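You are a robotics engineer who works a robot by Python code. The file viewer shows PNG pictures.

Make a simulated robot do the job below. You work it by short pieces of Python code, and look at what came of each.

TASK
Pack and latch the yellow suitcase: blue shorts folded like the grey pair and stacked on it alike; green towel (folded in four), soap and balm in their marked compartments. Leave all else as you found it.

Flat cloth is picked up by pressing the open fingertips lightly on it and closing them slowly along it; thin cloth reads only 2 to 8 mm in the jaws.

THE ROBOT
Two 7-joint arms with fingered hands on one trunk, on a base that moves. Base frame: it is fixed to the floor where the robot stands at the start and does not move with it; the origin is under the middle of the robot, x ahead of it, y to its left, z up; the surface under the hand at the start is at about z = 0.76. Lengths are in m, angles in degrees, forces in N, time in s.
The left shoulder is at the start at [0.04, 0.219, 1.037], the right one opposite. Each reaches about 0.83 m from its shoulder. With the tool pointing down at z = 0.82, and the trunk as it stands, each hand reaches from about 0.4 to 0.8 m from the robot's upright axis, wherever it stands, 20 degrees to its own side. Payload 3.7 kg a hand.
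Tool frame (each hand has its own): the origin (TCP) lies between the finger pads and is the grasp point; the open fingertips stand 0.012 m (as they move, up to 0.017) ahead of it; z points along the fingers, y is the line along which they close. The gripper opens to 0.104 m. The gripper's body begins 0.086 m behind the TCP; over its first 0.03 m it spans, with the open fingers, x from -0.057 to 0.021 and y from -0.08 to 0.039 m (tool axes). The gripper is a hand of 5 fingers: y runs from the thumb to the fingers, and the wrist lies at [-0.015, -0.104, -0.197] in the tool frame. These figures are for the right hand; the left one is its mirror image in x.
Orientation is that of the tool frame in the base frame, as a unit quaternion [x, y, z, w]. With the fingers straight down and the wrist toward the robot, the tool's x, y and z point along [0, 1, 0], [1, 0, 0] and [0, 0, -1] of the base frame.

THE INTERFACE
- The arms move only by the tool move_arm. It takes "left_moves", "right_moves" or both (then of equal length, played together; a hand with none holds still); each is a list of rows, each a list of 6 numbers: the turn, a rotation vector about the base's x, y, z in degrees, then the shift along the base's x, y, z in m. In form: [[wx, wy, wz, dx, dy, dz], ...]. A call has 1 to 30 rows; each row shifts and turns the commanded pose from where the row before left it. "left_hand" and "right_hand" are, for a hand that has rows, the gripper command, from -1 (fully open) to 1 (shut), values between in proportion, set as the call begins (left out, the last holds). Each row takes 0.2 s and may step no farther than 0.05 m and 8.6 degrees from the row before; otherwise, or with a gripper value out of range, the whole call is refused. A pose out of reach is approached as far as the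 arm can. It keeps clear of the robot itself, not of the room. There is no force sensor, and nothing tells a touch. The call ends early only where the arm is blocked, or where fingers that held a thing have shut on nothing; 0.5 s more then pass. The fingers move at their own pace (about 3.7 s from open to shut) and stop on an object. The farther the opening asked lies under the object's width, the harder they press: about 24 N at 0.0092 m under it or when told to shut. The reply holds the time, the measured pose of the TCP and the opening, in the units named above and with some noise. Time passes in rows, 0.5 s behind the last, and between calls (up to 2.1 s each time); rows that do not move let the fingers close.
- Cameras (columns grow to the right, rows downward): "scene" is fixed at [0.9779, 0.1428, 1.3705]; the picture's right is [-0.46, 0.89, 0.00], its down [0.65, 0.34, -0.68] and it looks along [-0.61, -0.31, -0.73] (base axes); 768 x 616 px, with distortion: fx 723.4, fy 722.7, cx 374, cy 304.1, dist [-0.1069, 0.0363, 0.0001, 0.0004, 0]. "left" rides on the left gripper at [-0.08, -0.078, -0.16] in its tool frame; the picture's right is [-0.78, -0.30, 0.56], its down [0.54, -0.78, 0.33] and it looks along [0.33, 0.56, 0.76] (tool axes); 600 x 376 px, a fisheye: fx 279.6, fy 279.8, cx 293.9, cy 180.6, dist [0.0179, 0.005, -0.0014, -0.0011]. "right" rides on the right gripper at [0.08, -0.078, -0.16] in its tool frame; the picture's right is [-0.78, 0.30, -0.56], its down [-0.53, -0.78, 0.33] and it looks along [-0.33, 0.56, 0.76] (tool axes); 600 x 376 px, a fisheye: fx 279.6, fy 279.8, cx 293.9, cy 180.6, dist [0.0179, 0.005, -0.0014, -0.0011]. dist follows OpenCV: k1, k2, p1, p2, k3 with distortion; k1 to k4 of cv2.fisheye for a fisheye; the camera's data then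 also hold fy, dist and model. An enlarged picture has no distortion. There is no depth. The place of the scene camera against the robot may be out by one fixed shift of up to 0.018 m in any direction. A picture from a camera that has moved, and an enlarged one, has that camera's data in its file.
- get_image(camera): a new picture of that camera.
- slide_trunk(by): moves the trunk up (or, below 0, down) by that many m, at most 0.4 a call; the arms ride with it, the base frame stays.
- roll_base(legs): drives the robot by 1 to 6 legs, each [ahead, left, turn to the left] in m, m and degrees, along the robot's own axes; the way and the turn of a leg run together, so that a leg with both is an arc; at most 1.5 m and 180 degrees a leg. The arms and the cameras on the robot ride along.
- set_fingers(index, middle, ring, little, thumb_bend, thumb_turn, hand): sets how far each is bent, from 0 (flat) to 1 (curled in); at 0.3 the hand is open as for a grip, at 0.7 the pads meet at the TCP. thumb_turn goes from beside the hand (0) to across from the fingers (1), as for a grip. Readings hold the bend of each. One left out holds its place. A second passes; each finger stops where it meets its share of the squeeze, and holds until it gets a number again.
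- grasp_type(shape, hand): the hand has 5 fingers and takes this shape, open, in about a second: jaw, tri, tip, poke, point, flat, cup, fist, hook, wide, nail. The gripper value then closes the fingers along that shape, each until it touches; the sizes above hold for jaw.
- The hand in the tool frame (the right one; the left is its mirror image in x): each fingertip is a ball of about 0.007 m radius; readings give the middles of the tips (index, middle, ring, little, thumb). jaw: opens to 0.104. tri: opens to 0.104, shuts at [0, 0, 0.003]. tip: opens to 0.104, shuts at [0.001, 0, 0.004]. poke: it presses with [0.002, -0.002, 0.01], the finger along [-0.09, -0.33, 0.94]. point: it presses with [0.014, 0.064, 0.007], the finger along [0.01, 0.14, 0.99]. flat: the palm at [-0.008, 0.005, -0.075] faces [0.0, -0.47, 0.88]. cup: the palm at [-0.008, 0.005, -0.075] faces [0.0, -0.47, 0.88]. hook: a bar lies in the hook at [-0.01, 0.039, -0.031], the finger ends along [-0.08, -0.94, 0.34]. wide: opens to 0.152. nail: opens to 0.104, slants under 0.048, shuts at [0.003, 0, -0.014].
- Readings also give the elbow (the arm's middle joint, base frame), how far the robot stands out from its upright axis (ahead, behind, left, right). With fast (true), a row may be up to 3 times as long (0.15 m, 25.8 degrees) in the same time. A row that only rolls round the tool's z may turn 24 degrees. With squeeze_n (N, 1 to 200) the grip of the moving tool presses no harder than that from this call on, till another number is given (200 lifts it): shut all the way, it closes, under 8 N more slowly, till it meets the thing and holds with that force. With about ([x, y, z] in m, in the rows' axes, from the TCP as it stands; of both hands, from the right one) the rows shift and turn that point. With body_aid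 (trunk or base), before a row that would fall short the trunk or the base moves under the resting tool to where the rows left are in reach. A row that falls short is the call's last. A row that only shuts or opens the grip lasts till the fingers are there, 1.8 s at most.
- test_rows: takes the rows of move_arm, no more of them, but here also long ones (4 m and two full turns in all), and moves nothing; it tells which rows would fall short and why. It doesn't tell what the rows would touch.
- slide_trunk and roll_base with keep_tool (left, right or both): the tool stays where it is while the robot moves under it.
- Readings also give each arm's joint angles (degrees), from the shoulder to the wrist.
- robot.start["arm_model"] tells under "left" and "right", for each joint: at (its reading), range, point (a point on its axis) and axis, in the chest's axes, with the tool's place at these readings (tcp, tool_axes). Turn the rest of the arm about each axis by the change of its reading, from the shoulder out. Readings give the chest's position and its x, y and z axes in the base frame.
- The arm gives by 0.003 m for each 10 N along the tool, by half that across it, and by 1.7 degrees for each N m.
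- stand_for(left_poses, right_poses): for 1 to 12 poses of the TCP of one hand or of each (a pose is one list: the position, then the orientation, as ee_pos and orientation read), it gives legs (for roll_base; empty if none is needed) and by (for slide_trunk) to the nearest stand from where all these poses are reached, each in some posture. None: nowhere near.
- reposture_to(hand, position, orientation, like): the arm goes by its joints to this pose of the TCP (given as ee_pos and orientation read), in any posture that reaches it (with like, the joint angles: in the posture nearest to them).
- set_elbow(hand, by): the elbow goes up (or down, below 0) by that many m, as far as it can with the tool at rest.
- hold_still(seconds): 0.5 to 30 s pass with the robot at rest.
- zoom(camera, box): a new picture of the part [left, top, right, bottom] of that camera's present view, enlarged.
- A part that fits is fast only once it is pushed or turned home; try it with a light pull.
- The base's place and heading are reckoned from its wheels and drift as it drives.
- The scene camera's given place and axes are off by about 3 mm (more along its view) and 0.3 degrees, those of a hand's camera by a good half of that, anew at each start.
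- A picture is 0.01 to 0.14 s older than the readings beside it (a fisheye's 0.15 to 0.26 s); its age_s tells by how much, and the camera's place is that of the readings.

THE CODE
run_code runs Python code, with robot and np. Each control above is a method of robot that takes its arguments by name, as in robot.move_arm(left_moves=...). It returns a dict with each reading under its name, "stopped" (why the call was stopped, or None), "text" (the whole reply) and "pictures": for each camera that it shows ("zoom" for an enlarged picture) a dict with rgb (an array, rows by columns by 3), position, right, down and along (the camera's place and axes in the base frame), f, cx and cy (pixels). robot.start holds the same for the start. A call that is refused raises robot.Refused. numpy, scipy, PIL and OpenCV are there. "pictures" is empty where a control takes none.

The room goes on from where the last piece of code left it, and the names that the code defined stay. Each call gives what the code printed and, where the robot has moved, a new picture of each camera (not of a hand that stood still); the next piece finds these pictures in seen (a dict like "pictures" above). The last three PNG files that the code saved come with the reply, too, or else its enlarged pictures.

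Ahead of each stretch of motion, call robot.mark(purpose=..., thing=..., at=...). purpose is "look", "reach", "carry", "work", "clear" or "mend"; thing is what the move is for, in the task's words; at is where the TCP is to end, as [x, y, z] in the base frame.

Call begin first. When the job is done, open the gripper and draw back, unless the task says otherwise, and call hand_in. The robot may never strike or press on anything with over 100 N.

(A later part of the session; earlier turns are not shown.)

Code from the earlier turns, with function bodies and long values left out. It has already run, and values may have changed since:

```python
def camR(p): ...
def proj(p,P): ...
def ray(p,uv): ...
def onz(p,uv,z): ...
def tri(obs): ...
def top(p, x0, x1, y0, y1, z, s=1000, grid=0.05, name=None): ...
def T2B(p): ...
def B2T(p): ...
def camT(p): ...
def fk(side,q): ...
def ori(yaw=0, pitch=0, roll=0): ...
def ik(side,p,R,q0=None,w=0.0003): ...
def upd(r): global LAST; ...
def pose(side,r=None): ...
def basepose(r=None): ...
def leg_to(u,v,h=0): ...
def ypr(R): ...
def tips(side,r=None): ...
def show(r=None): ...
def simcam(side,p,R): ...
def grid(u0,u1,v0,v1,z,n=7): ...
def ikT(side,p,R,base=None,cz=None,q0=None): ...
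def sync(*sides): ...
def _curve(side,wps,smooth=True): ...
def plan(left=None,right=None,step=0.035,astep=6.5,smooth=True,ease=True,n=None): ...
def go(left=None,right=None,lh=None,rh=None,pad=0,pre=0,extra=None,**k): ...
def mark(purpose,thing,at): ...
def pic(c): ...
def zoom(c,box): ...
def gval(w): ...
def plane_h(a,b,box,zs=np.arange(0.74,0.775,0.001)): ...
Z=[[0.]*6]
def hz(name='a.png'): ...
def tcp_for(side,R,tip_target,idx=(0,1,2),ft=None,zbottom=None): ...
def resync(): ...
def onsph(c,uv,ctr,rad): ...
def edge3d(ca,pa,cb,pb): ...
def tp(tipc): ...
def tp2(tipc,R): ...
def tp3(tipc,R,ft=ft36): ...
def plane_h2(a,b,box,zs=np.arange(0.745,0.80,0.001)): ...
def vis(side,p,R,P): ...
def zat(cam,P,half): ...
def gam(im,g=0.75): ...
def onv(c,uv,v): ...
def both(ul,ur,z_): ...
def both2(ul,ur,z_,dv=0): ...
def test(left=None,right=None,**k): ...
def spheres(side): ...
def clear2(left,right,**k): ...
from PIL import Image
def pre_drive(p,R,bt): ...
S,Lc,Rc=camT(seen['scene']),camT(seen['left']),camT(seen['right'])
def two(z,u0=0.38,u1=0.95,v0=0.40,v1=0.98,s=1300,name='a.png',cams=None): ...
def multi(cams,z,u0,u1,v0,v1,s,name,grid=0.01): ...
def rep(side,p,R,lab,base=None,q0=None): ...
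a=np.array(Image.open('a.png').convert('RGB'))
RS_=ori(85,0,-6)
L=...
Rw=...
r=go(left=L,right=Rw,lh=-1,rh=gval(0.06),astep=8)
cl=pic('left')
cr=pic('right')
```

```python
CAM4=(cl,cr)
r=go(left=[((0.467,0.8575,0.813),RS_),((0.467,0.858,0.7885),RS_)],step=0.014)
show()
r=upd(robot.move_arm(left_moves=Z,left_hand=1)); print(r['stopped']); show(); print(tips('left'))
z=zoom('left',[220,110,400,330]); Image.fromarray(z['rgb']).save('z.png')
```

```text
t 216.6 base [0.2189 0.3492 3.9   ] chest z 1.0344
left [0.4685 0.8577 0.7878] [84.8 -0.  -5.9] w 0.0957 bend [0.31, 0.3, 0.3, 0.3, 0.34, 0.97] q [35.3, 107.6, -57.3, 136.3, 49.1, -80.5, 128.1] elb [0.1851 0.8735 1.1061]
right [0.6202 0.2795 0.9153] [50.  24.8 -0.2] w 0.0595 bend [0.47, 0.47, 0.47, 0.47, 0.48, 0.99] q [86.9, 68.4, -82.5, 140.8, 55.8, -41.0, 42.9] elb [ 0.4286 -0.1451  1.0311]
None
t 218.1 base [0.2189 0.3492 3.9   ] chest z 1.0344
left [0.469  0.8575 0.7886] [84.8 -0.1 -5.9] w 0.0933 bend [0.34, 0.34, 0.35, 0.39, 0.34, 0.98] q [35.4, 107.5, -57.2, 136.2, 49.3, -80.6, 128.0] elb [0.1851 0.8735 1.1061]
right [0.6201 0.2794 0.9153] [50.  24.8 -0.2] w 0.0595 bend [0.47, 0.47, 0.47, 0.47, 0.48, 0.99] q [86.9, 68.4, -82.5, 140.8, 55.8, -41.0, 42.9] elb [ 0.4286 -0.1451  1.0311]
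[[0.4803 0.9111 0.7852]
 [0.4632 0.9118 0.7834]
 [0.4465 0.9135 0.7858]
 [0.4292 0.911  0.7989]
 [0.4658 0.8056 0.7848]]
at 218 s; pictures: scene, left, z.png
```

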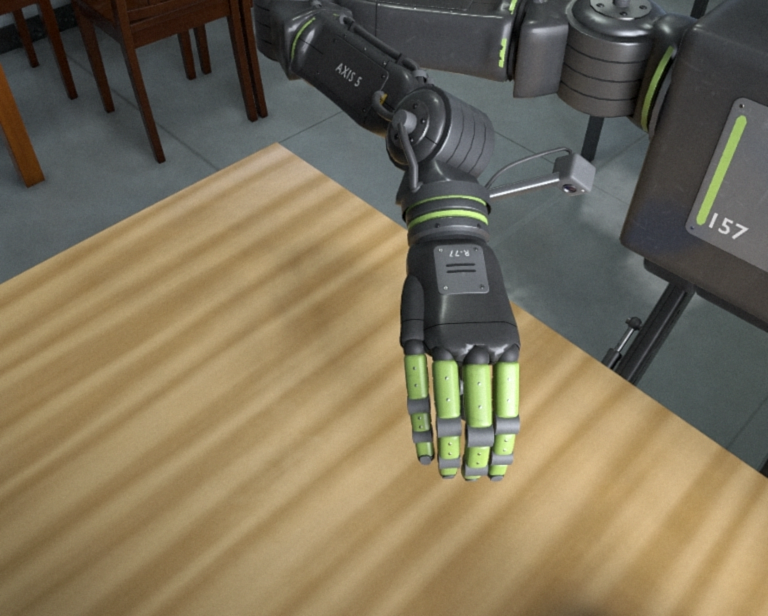

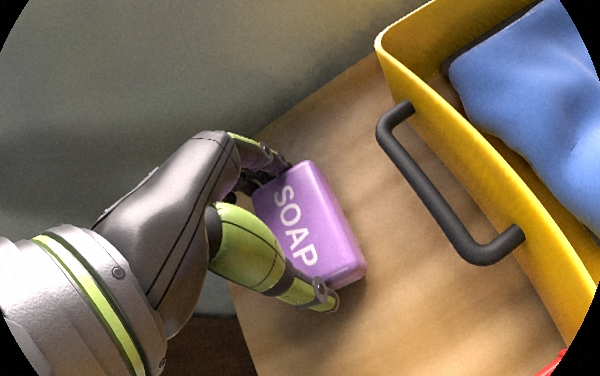

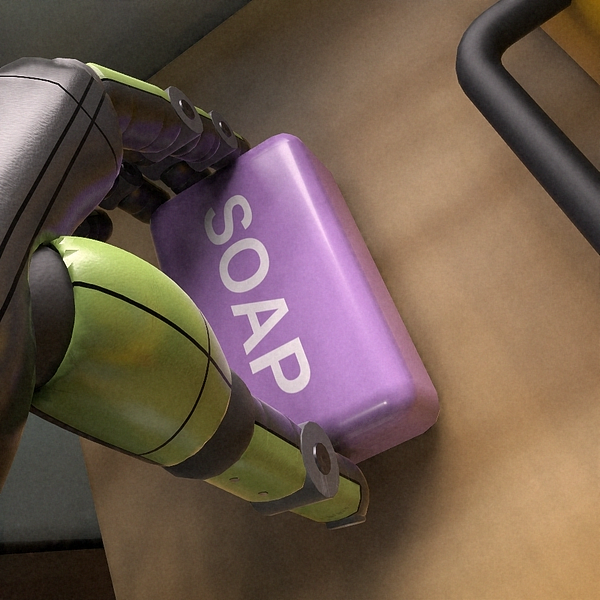

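```python
RP_=ori(90,0,-6)
mark('carry','soap',(0.818,0.60,0.805))
L=[((0.478,0.85,0.85),RS_),((0.55,0.795,0.888),ori(86,0,-6)),((0.72,0.665,0.888),ori(89,0,-6)),((0.805,0.605,0.868),RP_),((0.812,0.601,0.85),RP_)]
t=test(left=L)
r=go(left=L,step=0.032)
print(r['stopped']); show(); print(tips('left'))
cl=pic('left'); cr=pic('right')
Image.fromarray(np.vstack([cl['rgb'],cr['rgb']])).resize((1200,1504),Image.LANCZOS).save('h.png')
multi([cl],0.793,0.72,0.90,0.48,0.72,4000,'a.png',grid=0.02)
multi([cl],0.85+0.0085,0.72,0.90,0.48,0.72,4000,'b.png',grid=0.02)
```

```text
test: every row is in reach
STOPPED: stopped in row 9 (left hand): the held thing left the tool; the commanded pose is now the measured one
  off left [-0.1855  0.1357  0.0368] 2.5
time: 221.7
left_ee_pos: [0.8339, 0.4897, 0.8868]
left_orientation: [0.188, 0.981, -0.009, 0.049]
left_gripper_width: 0.0286
left_shape: jaw
left_bend: [0.52, 0.53, 0.46, 0.49, 0.67, 1.0]
left_fingertips: [[-0.0056, 0.0309, 0.0042], [0.0109, 0.0292, 0.0039], [0.0273, 0.0379, 0.0001], [0.0426, 0.0377, -0.0122], [-0.0001, -0.0134, 0.0039]]
left_joint angles: [107.6, 61.2, -102.1, 117.2, 69.1, -112.9, 134.5]
left_elbow: [0.6451, 0.6739, 1.083]
right_ee_pos: [0.6778, 0.0599, 0.9149]
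right_orientatio
stopped in row 9 (left hand): the held thing left the tool; the commanded pose is now the measured one
t 221.7 base [0.2189 0.3492 3.9   ] chest z 1.0354
left [0.6265 0.7367 0.8868] [87.5  0.  -5.7] w 0.0286 bend [0.52, 0.53, 0.46, 0.49, 0.67, 1.0] q [107.6, 61.2, -102.1, 117.2, 69.1, -112.9, 134.5] elb [0.3876 0.8486 1.083 ]
right [0.6204 0.2795 0.9149] [50.  24.8 -0.1] w 0.0595 bend [0.47, 0.47, 0.47, 0.47, 0.48, 0.99] q [88.8, 68.5, -84.8, 140.8, 55.3, -40.2, 43.6] elb [ 0.4286 -0.1451  1.0351]
[[0.6338 0.7673 0.8832]
 [0.6173 0.7663 0.8819]
 [0.601  0.7758 0.884 ]
 [0.5845 0.7763 0.8947]
 [0.6264 0.7233 0.8829]]
at 222 s; pictures: scene, left, h.png, a.png, b.png
```

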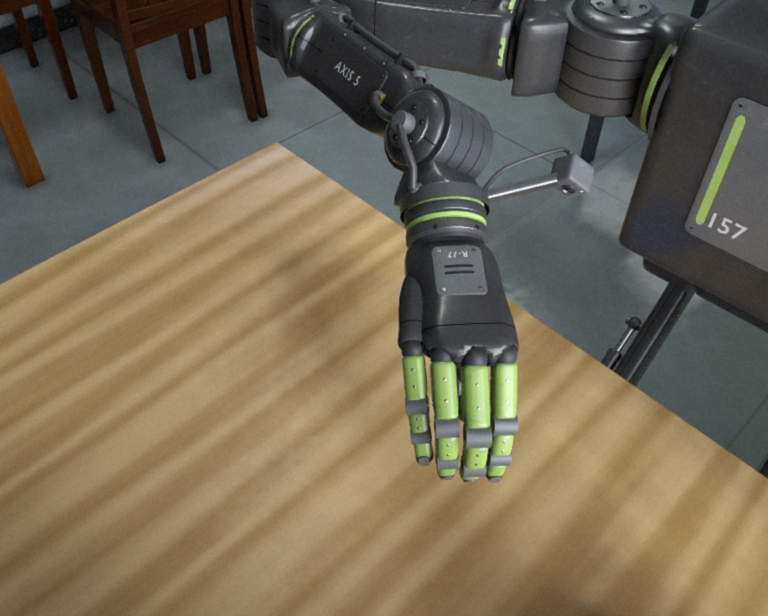

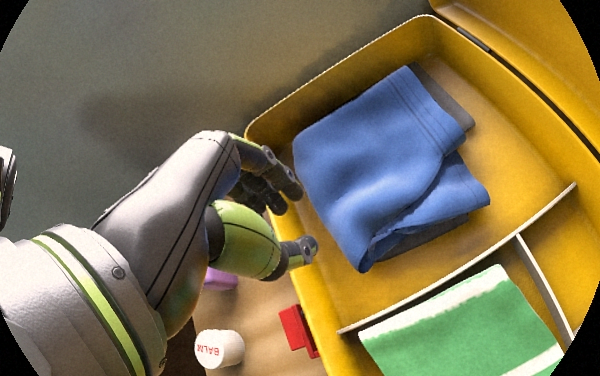

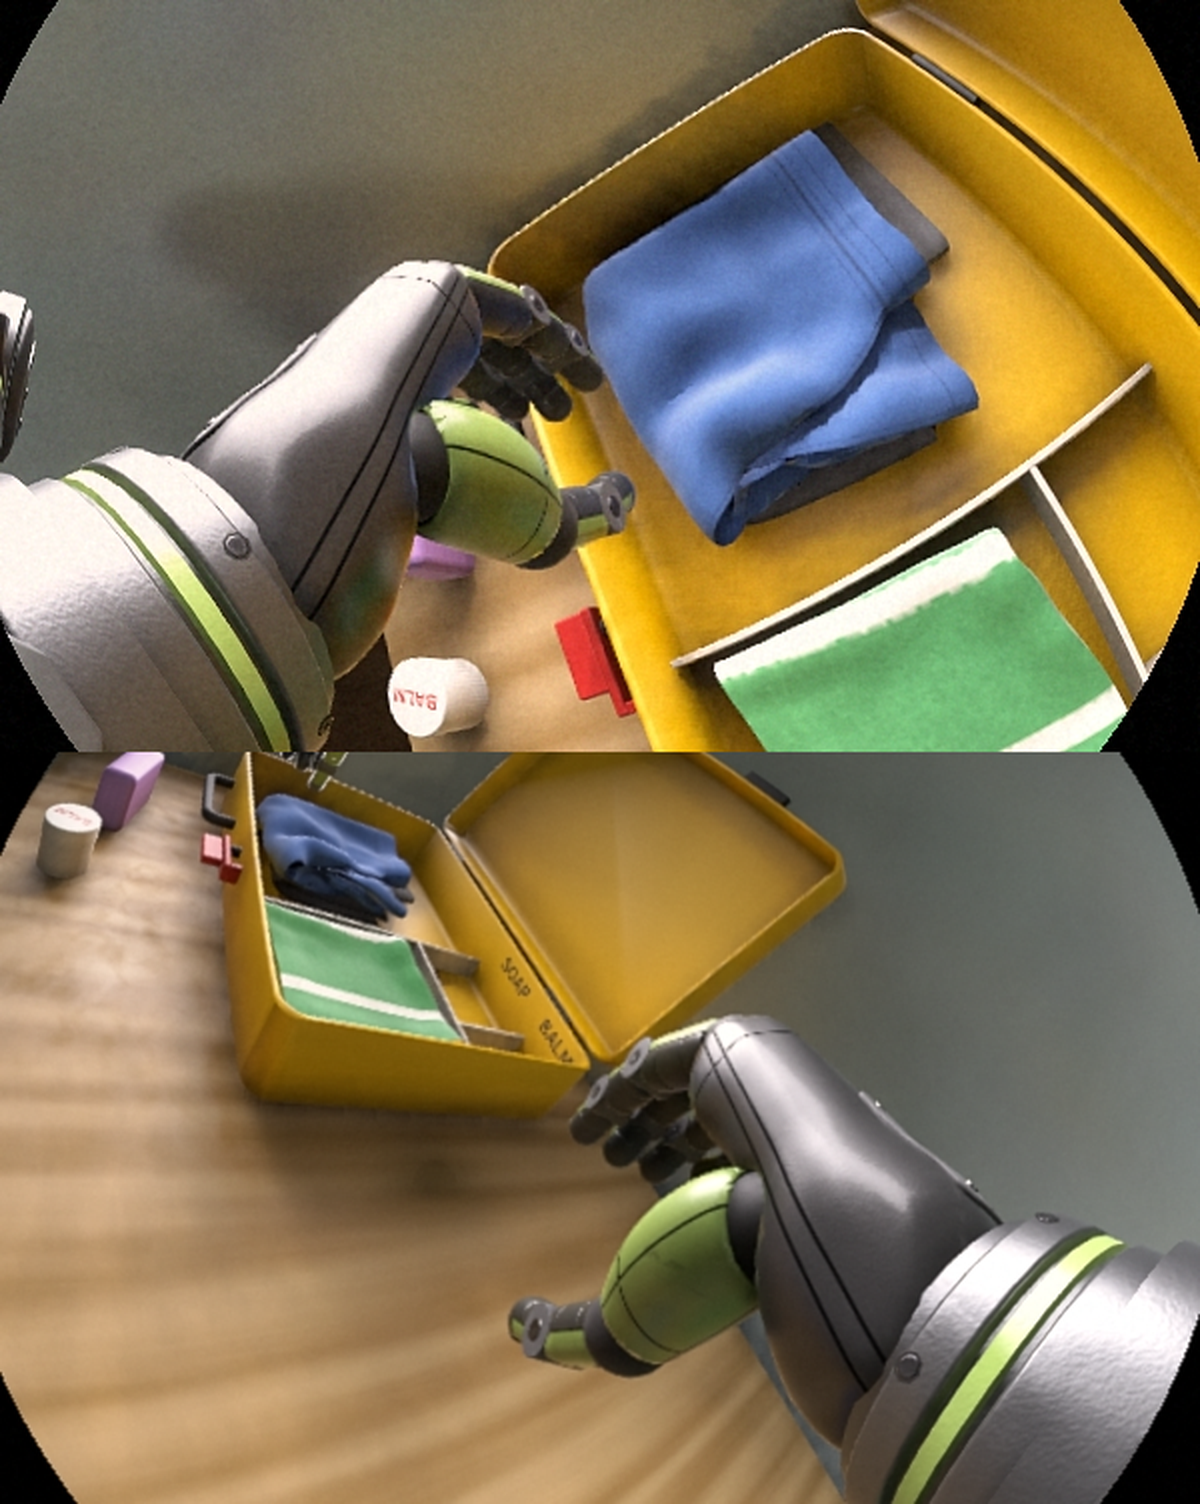

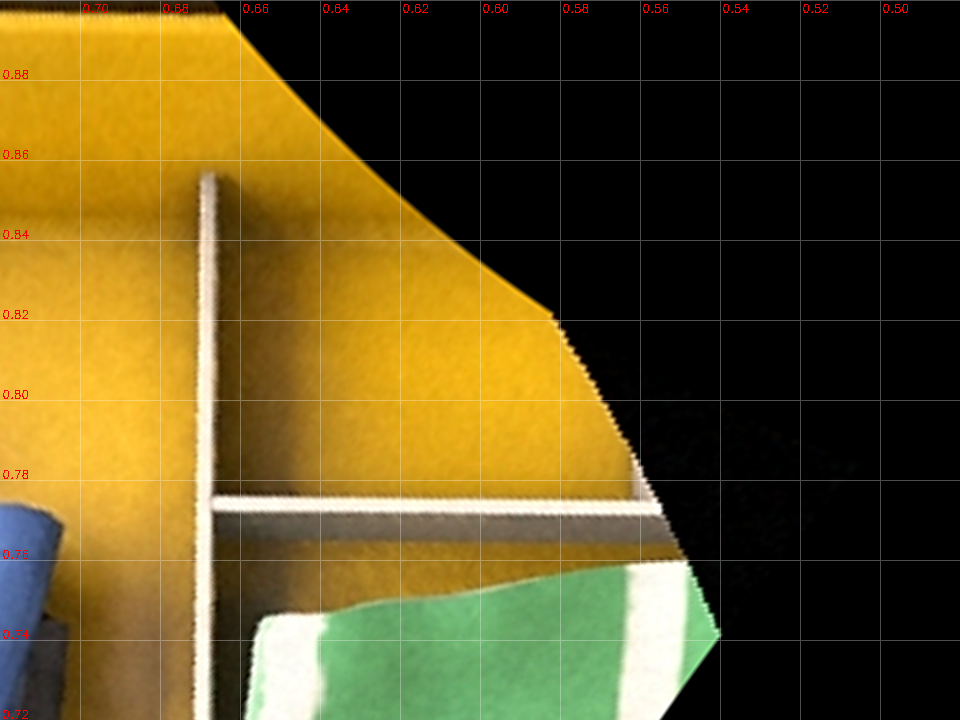

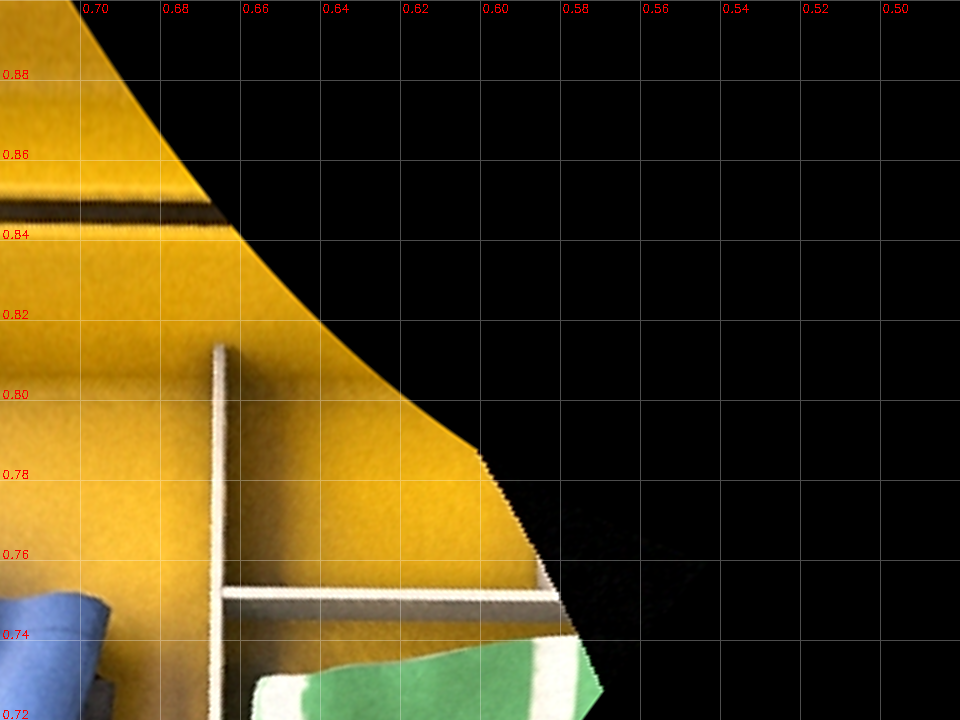

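```python
zr=zoom('right',[10,0,110,100]); zl=zoom('left',[170,230,290,350])
im=Image.new('RGB',(1600,800))
for i,z in enumerate((zr,zl)): im.paste(Image.fromarray(z['rgb']).resize((800,800)),(800*i,0))
im.save('z.png')
multi([zr,zl],0.76,0.36,0.58,0.66,0.96,2800,'a.png',grid=0.02)
multi([zr,zl],0.817,0.36,0.58,0.66,0.96,2800,'b.png',grid=0.02)
```

```text
at 222 s; pictures: z.png, a.png, b.png
```

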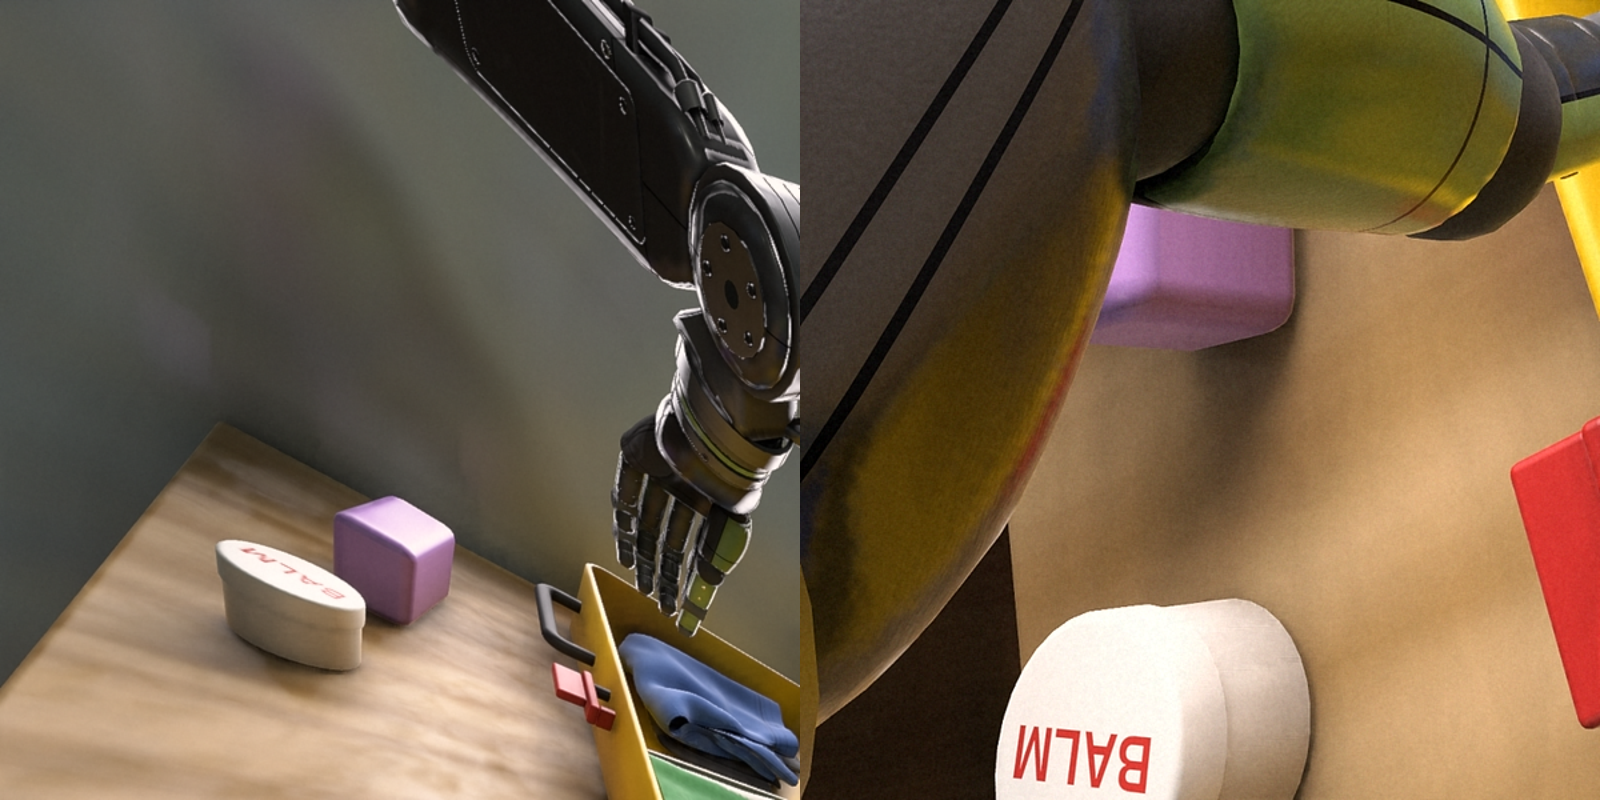

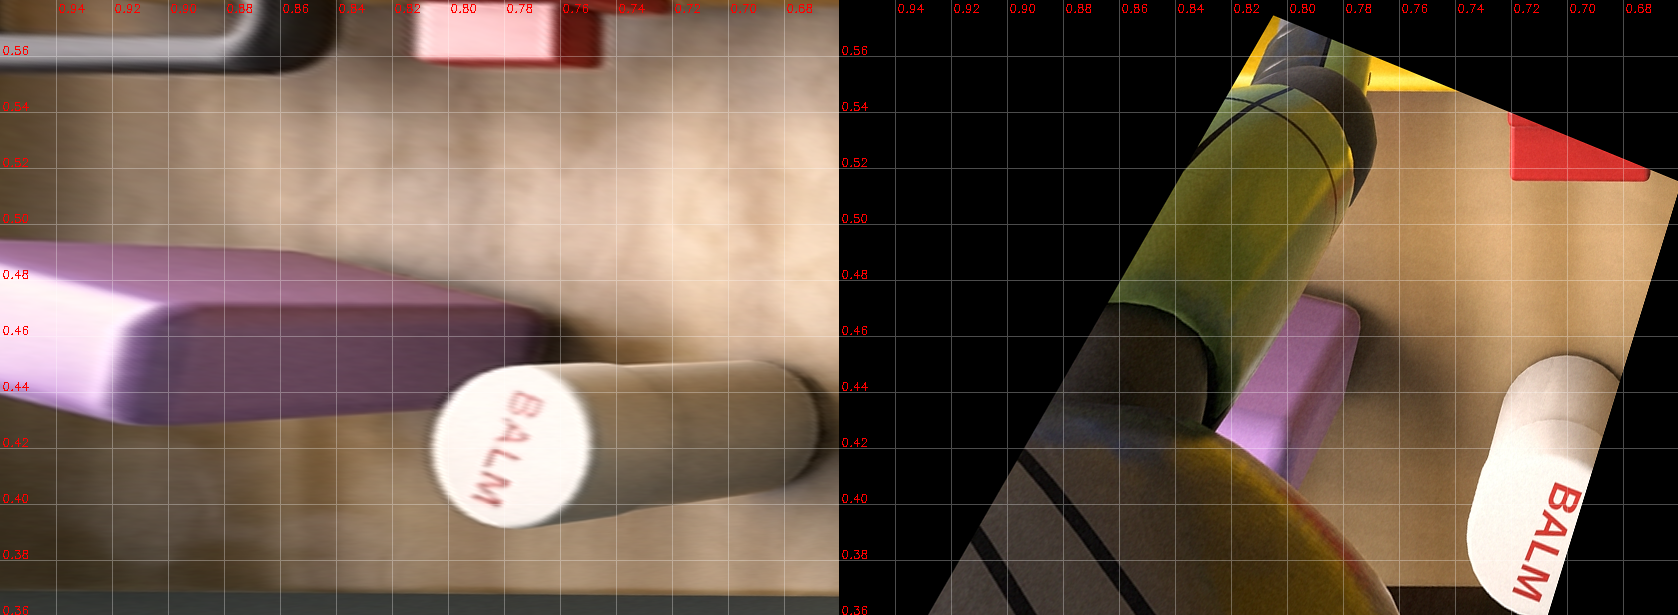

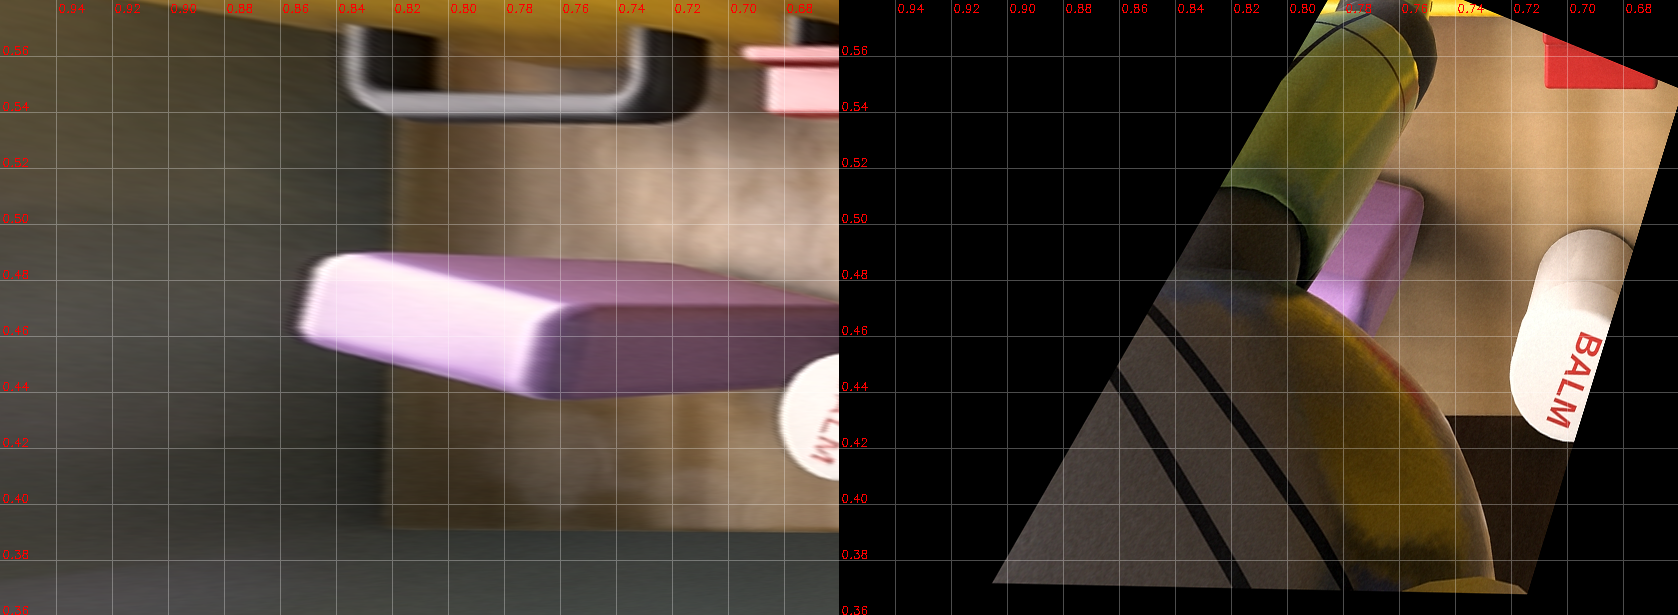

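```python
sync('left')
RE=ori(-14)
L=[((0.56,0.79,0.885),ori(45,0,-3)),((0.49,0.82,0.87),ori(5)),((0.463,0.82,0.85),RE)]
t=test(left=L+[((0.463,0.82,0.80),RE),((0.44,0.825,0.802),ori(-14,-40)),((0.47,0.82,0.84),ori(-14,-30)),((0.455,0.825,0.83),ori(-14,0)),((0.455,0.825,0.787),ori(-14,0))])
mark('mend','soap',(0.463,0.82,0.80))
r=go(left=L,lh=gval(0.062),astep=7.5)
print(r['stopped']); show(); print(tips('left'))
cl=pic('left'); cr=pic('right')
Image.fromarray(np.vstack([cl['rgb'],cr['rgb']])).resize((1200,1504),Image.LANCZOS).save('h.png')
multi([cl],0.817,0.38,0.56,0.72,0.92,4000,'a.png',grid=0.02)
multi([cl],0.76,0.38,0.56,0.72,0.92,4000,'b.png',grid=0.02)
```

```text
test: every row is in reach
None
t 226.0 base [0.2189 0.3492 3.9   ] chest z 1.0347
left [0.4619 0.8206 0.8506] [-14.    0.6  -0.1] w 0.0604 bend [0.46, 0.46, 0.46, 0.46, 0.48, 1.0] q [117.0, 123.6, -101.3, 125.6, 94.5, -71.6, -15.4] elb [0.0846 0.8341 0.96  ]
right [0.6193 0.2797 0.9155] [50.  24.8 -0.2] w 0.0595 bend [0.47, 0.47, 0.47, 0.47, 0.48, 0.99] q [88.9, 68.5, -84.8, 140.8, 55.4, -40.3, 43.6] elb [ 0.4286 -0.1451  1.0351]
[[0.4971 0.8058 0.847 ]
 [0.5014 0.8224 0.8466]
 [0.5058 0.8373 0.8504]
 [0.5119 0.853  0.8633]
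 [0.4228 0.8295 0.8473]]
at 226 s; pictures: scene, left, h.png, a.png, b.png
```

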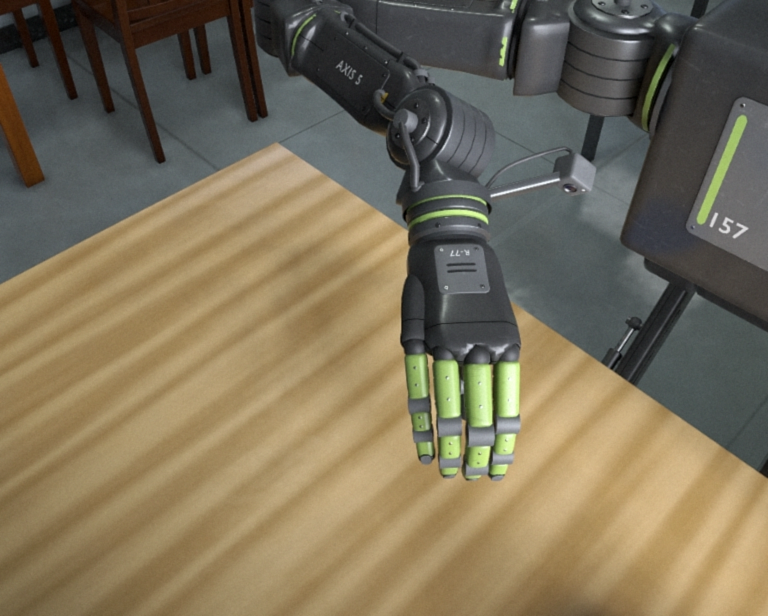

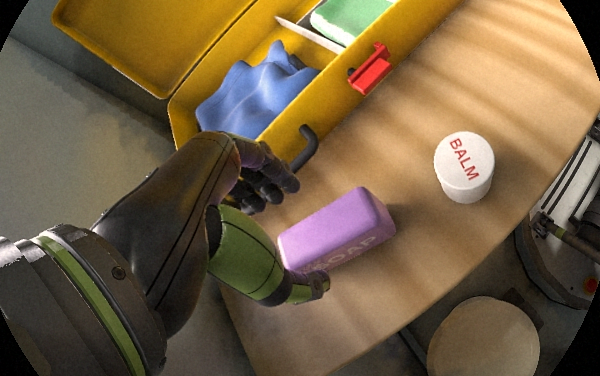

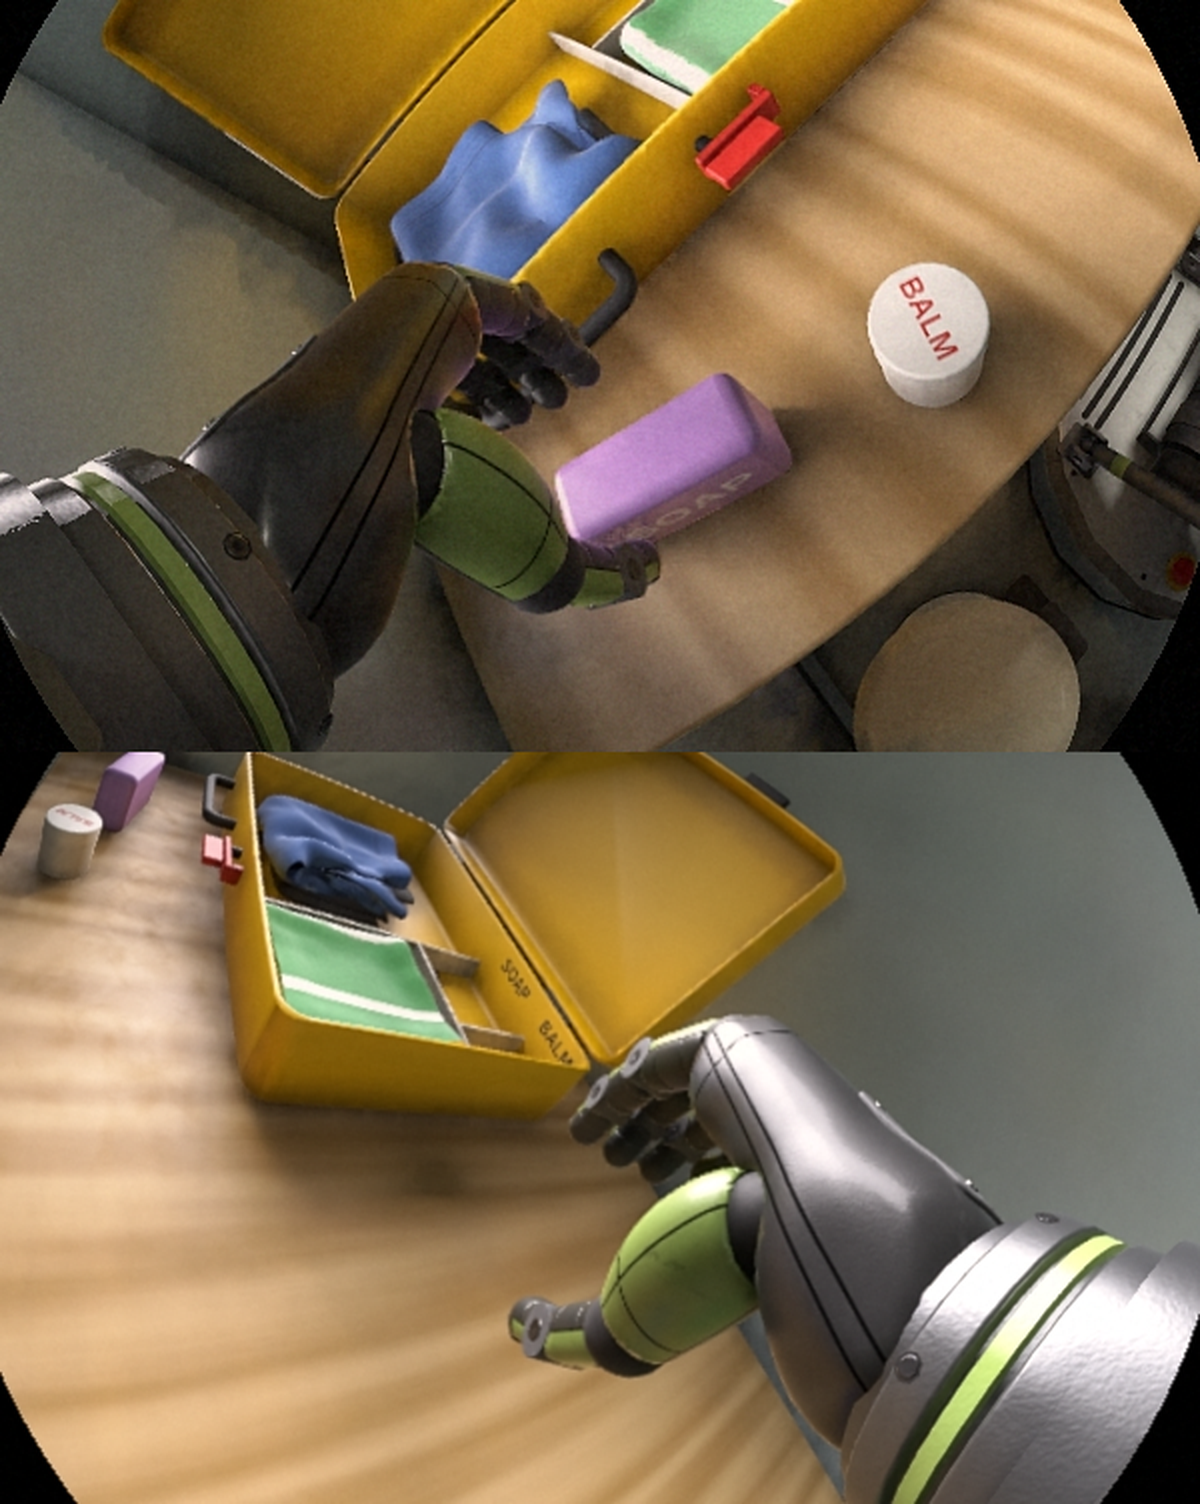

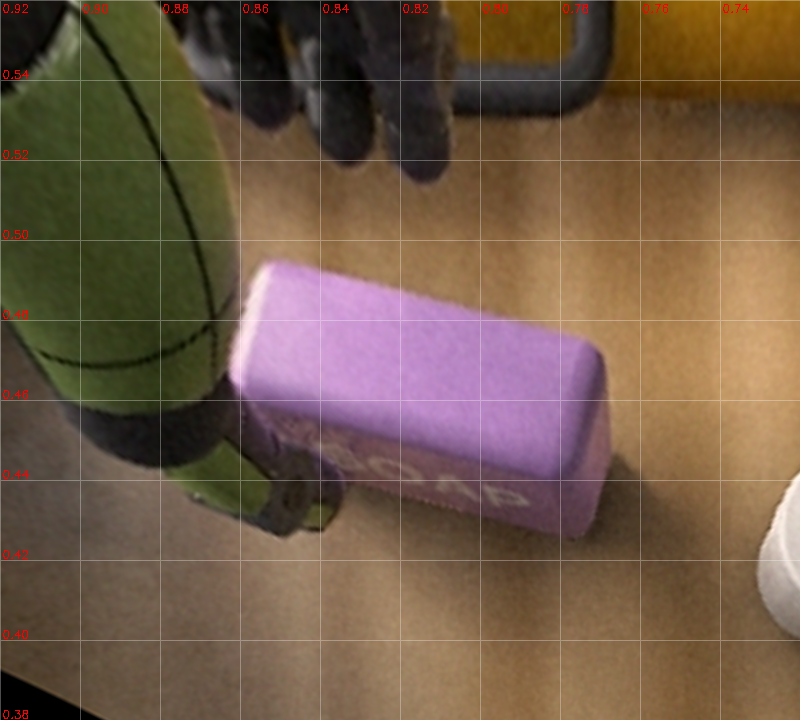

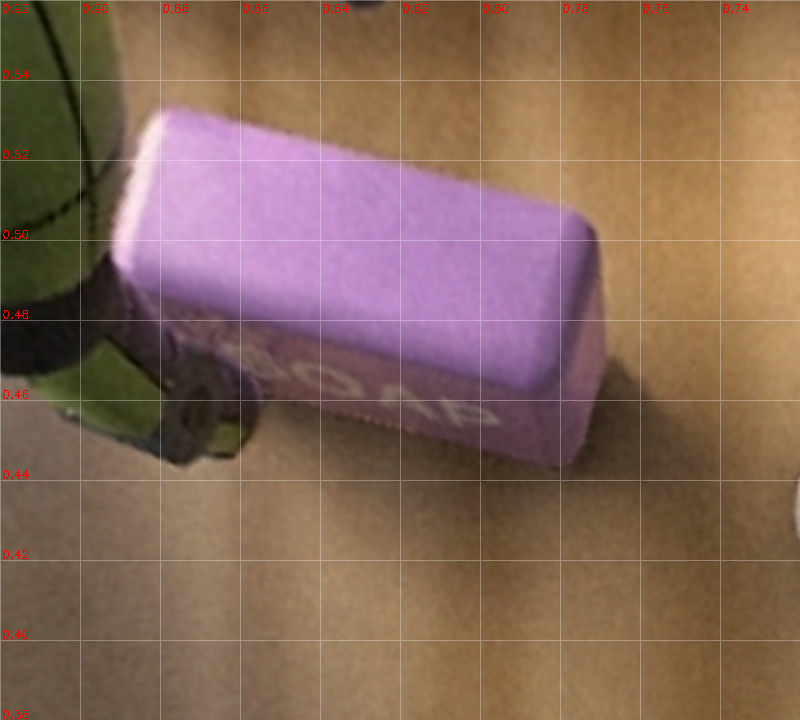

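```python
CAM5=(cl,cr)
import cv2
def toolview(side,c,x,y0=-0.09,y1=0.09,z0=-0.12,z1=0.03,s=5000,name='a.png'):
    p,R=pose(side); ys=np.arange(y0,y1,1/s); zs_=np.arange(z0,z1,1/s)
    Y,Zz=np.meshgrid(ys,zs_); P=np.stack([np.full(Y.size,x),Y.ravel(),Zz.ravel()],1)@R.T+p
    uv=proj(c,P).reshape(len(zs_),len(ys),2).astype(np.float32)
    im=gam(cv2.remap(c['rgb'],uv[...,0],uv[...,1],cv2.INTER_CUBIC),0.6).copy()
    for y in np.arange(np.ceil(y0*100),y1*100):
        X=int((y/100-y0)*s); cv2.line(im,(X,0),(X,im.shape[0]),(200,200,200),1); cv2.putText(im,'%d'%y,(X+2,12),0,0.45,(255,0,0),1)
    for z in np.arange(np.ceil(z0*100),z1*100):
        X=int((z/100-z0)*s); cv2.line(im,(0,X),(im.shape[1],X),(200,200,200),1); cv2.putText(im,'%d'%z,(2,X-2),0,0.45,(255,0,0),1)
    Image.fromarray(im).save(name)
toolview('left',zoom('left',[190,110,400,320]),-0.006,name='a.png')
r=go(left=[((0.4665,0.815,0.80),RE)],step=0.016)
r=upd(robot.move_arm(left_moves=Z,left_hand=1)); print(r['stopped']); show(); print(tips('left'))
```

```text
None
t 229.5 base [0.2189 0.3492 3.9   ] chest z 1.035
left [0.4653 0.8155 0.8007] [-14.    0.1  -0.1] w 0.0283 bend [0.59, 0.59, 0.61, 0.63, 0.56, 1.0] q [115.8, 124.9, -111.1, 125.9, 88.8, -63.1, -16.8] elb [0.0786 0.8288 0.957 ]
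right [0.6193 0.2796 0.9155] [50.  24.8 -0.2] w 0.0595 bend [0.47, 0.47, 0.47, 0.47, 0.48, 0.99] q [88.9, 68.5, -84.8, 140.8, 55.3, -40.3, 43.6] elb [ 0.4286 -0.1451  1.0351]
[[0.4847 0.8045 0.7964]
 [0.4878 0.8223 0.7966]
 [0.4916 0.8368 0.801 ]
 [0.494  0.8517 0.8134]
 [0.4388 0.8194 0.7974]]
at 230 s; pictures: scene, left, a.png
```

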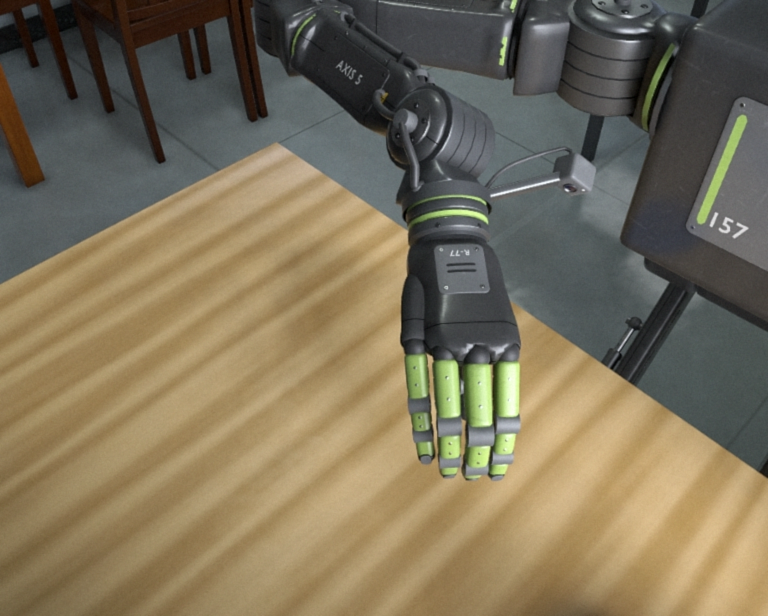

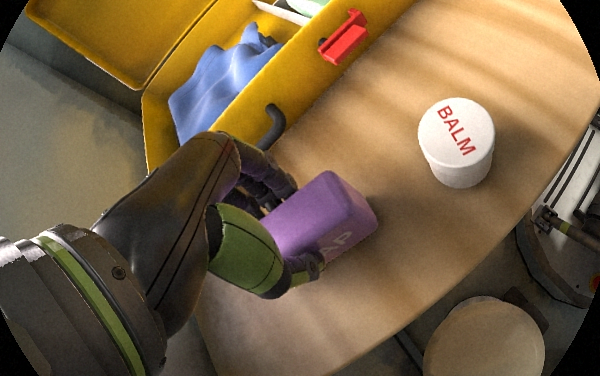

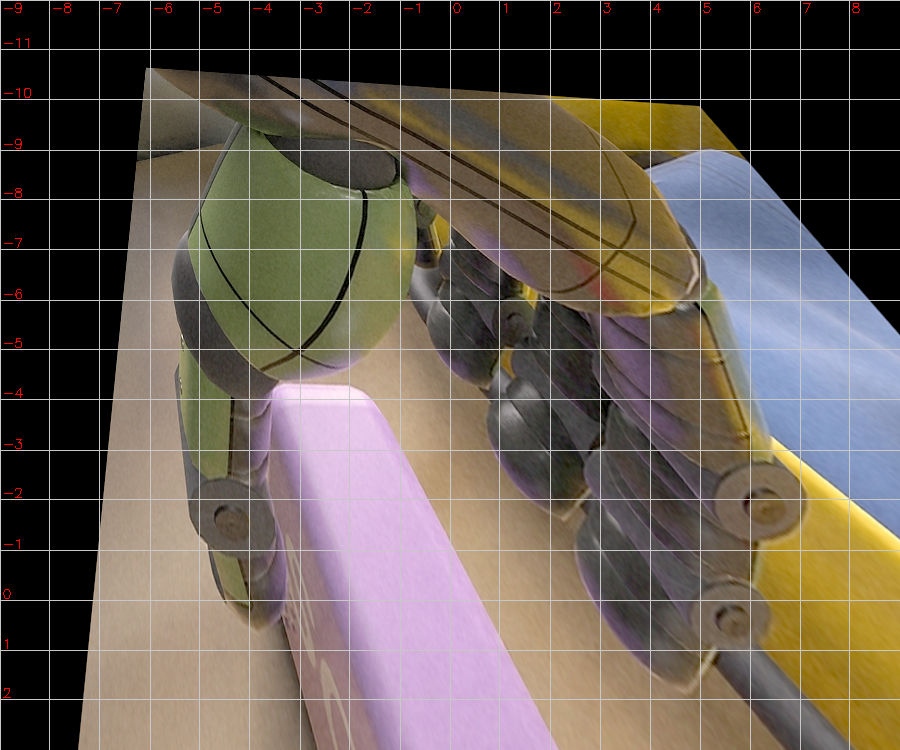

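```python
mark('mend','soap',(0.443,0.82,0.7995))
L=[((0.456,0.817,0.807),ori(-14,-12)),((0.445,0.82,0.804),ori(-14,-32)),((0.443,0.821,0.7992),ori(-14,-42))]
r=go(left=L,astep=6,step=0.015)
print(r['stopped']); show(); print(tips('left'))
if not r['stopped']:
    c1=pic('left')
    L=[((0.458,0.817,0.803),ori(-14,-42)),((0.472,0.814,0.811),ori(-14,-38)),((0.472,0.814,0.828),ori(-14,-22)),((0.457,0.817,0.828),ori(-14,0))]
    r=go(left=L,lh=gval(0.066),pre=4,astep=7,step=0.012)
    print(r['stopped']); show(); print(tips('left'))
    cl=pic('left')
    Image.fromarray(np.vstack([c1['rgb'],cl['rgb']])).resize((1200,1504),Image.LANCZOS).save('h.png')
    multi([cl],0.7955,0.38,0.56,0.72,0.92,4000,'a.png',grid=0.02)
```

```text
None
t 231.8 base [0.2189 0.3492 3.9   ] chest z 1.0364
left [0.4432 0.8207 0.8013] [-14.1 -41.9  -0.2] w 0.0276 bend [0.59, 0.59, 0.6, 0.62, 0.55, 1.0] q [105.3, 95.2, -107.8, 115.2, 88.0, -93.1, 2.3] elb [0.2136 0.8855 1.028 ]
right [0.6199 0.2791 0.9152] [50.  24.8 -0.1] w 0.0595 bend [0.47, 0.47, 0.47, 0.47, 0.48, 0.99] q [88.7, 68.5, -84.9, 140.8, 55.0, -40.2, 43.7] elb [ 0.4285 -0.1452  1.0359]
[[0.4548 0.8128 0.7843]
 [0.4575 0.8277 0.7852]
 [0.4648 0.8437 0.7879]
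 [0.4762 0.8572 0.7969]
 [0.4224 0.8238 0.8166]]
None
t 235.9 base [0.2189 0.3492 3.9   ] chest z 1.036
left [0.4555 0.8172 0.828 ] [-14.1   0.1  -0.1] w 0.065 bend [0.44, 0.45, 0.44, 0.46, 0.46, 1.0] q [117.0, 125.9, -105.4, 126.8, 91.9, -69.1, -16.8] elb [0.0752 0.8267 0.9538]
right [0.6195 0.2795 0.9158] [50.  24.8 -0.2] w 0.0595 bend [0.47, 0.47, 0.47, 0.47, 0.48, 0.99] q [88.8, 68.5, -84.9, 140.8, 55.1, -40.2, 43.7] elb [ 0.4285 -0.1453  1.0351]
[[0.4934 0.8012 0.8242]
 [0.4965 0.8185 0.8246]
 [0.5022 0.8339 0.828 ]
 [0.5042 0.8481 0.8391]
 [0.415  0.8273 0.8249]]
at 236 s; pictures: scene, left, h.png, a.png
```

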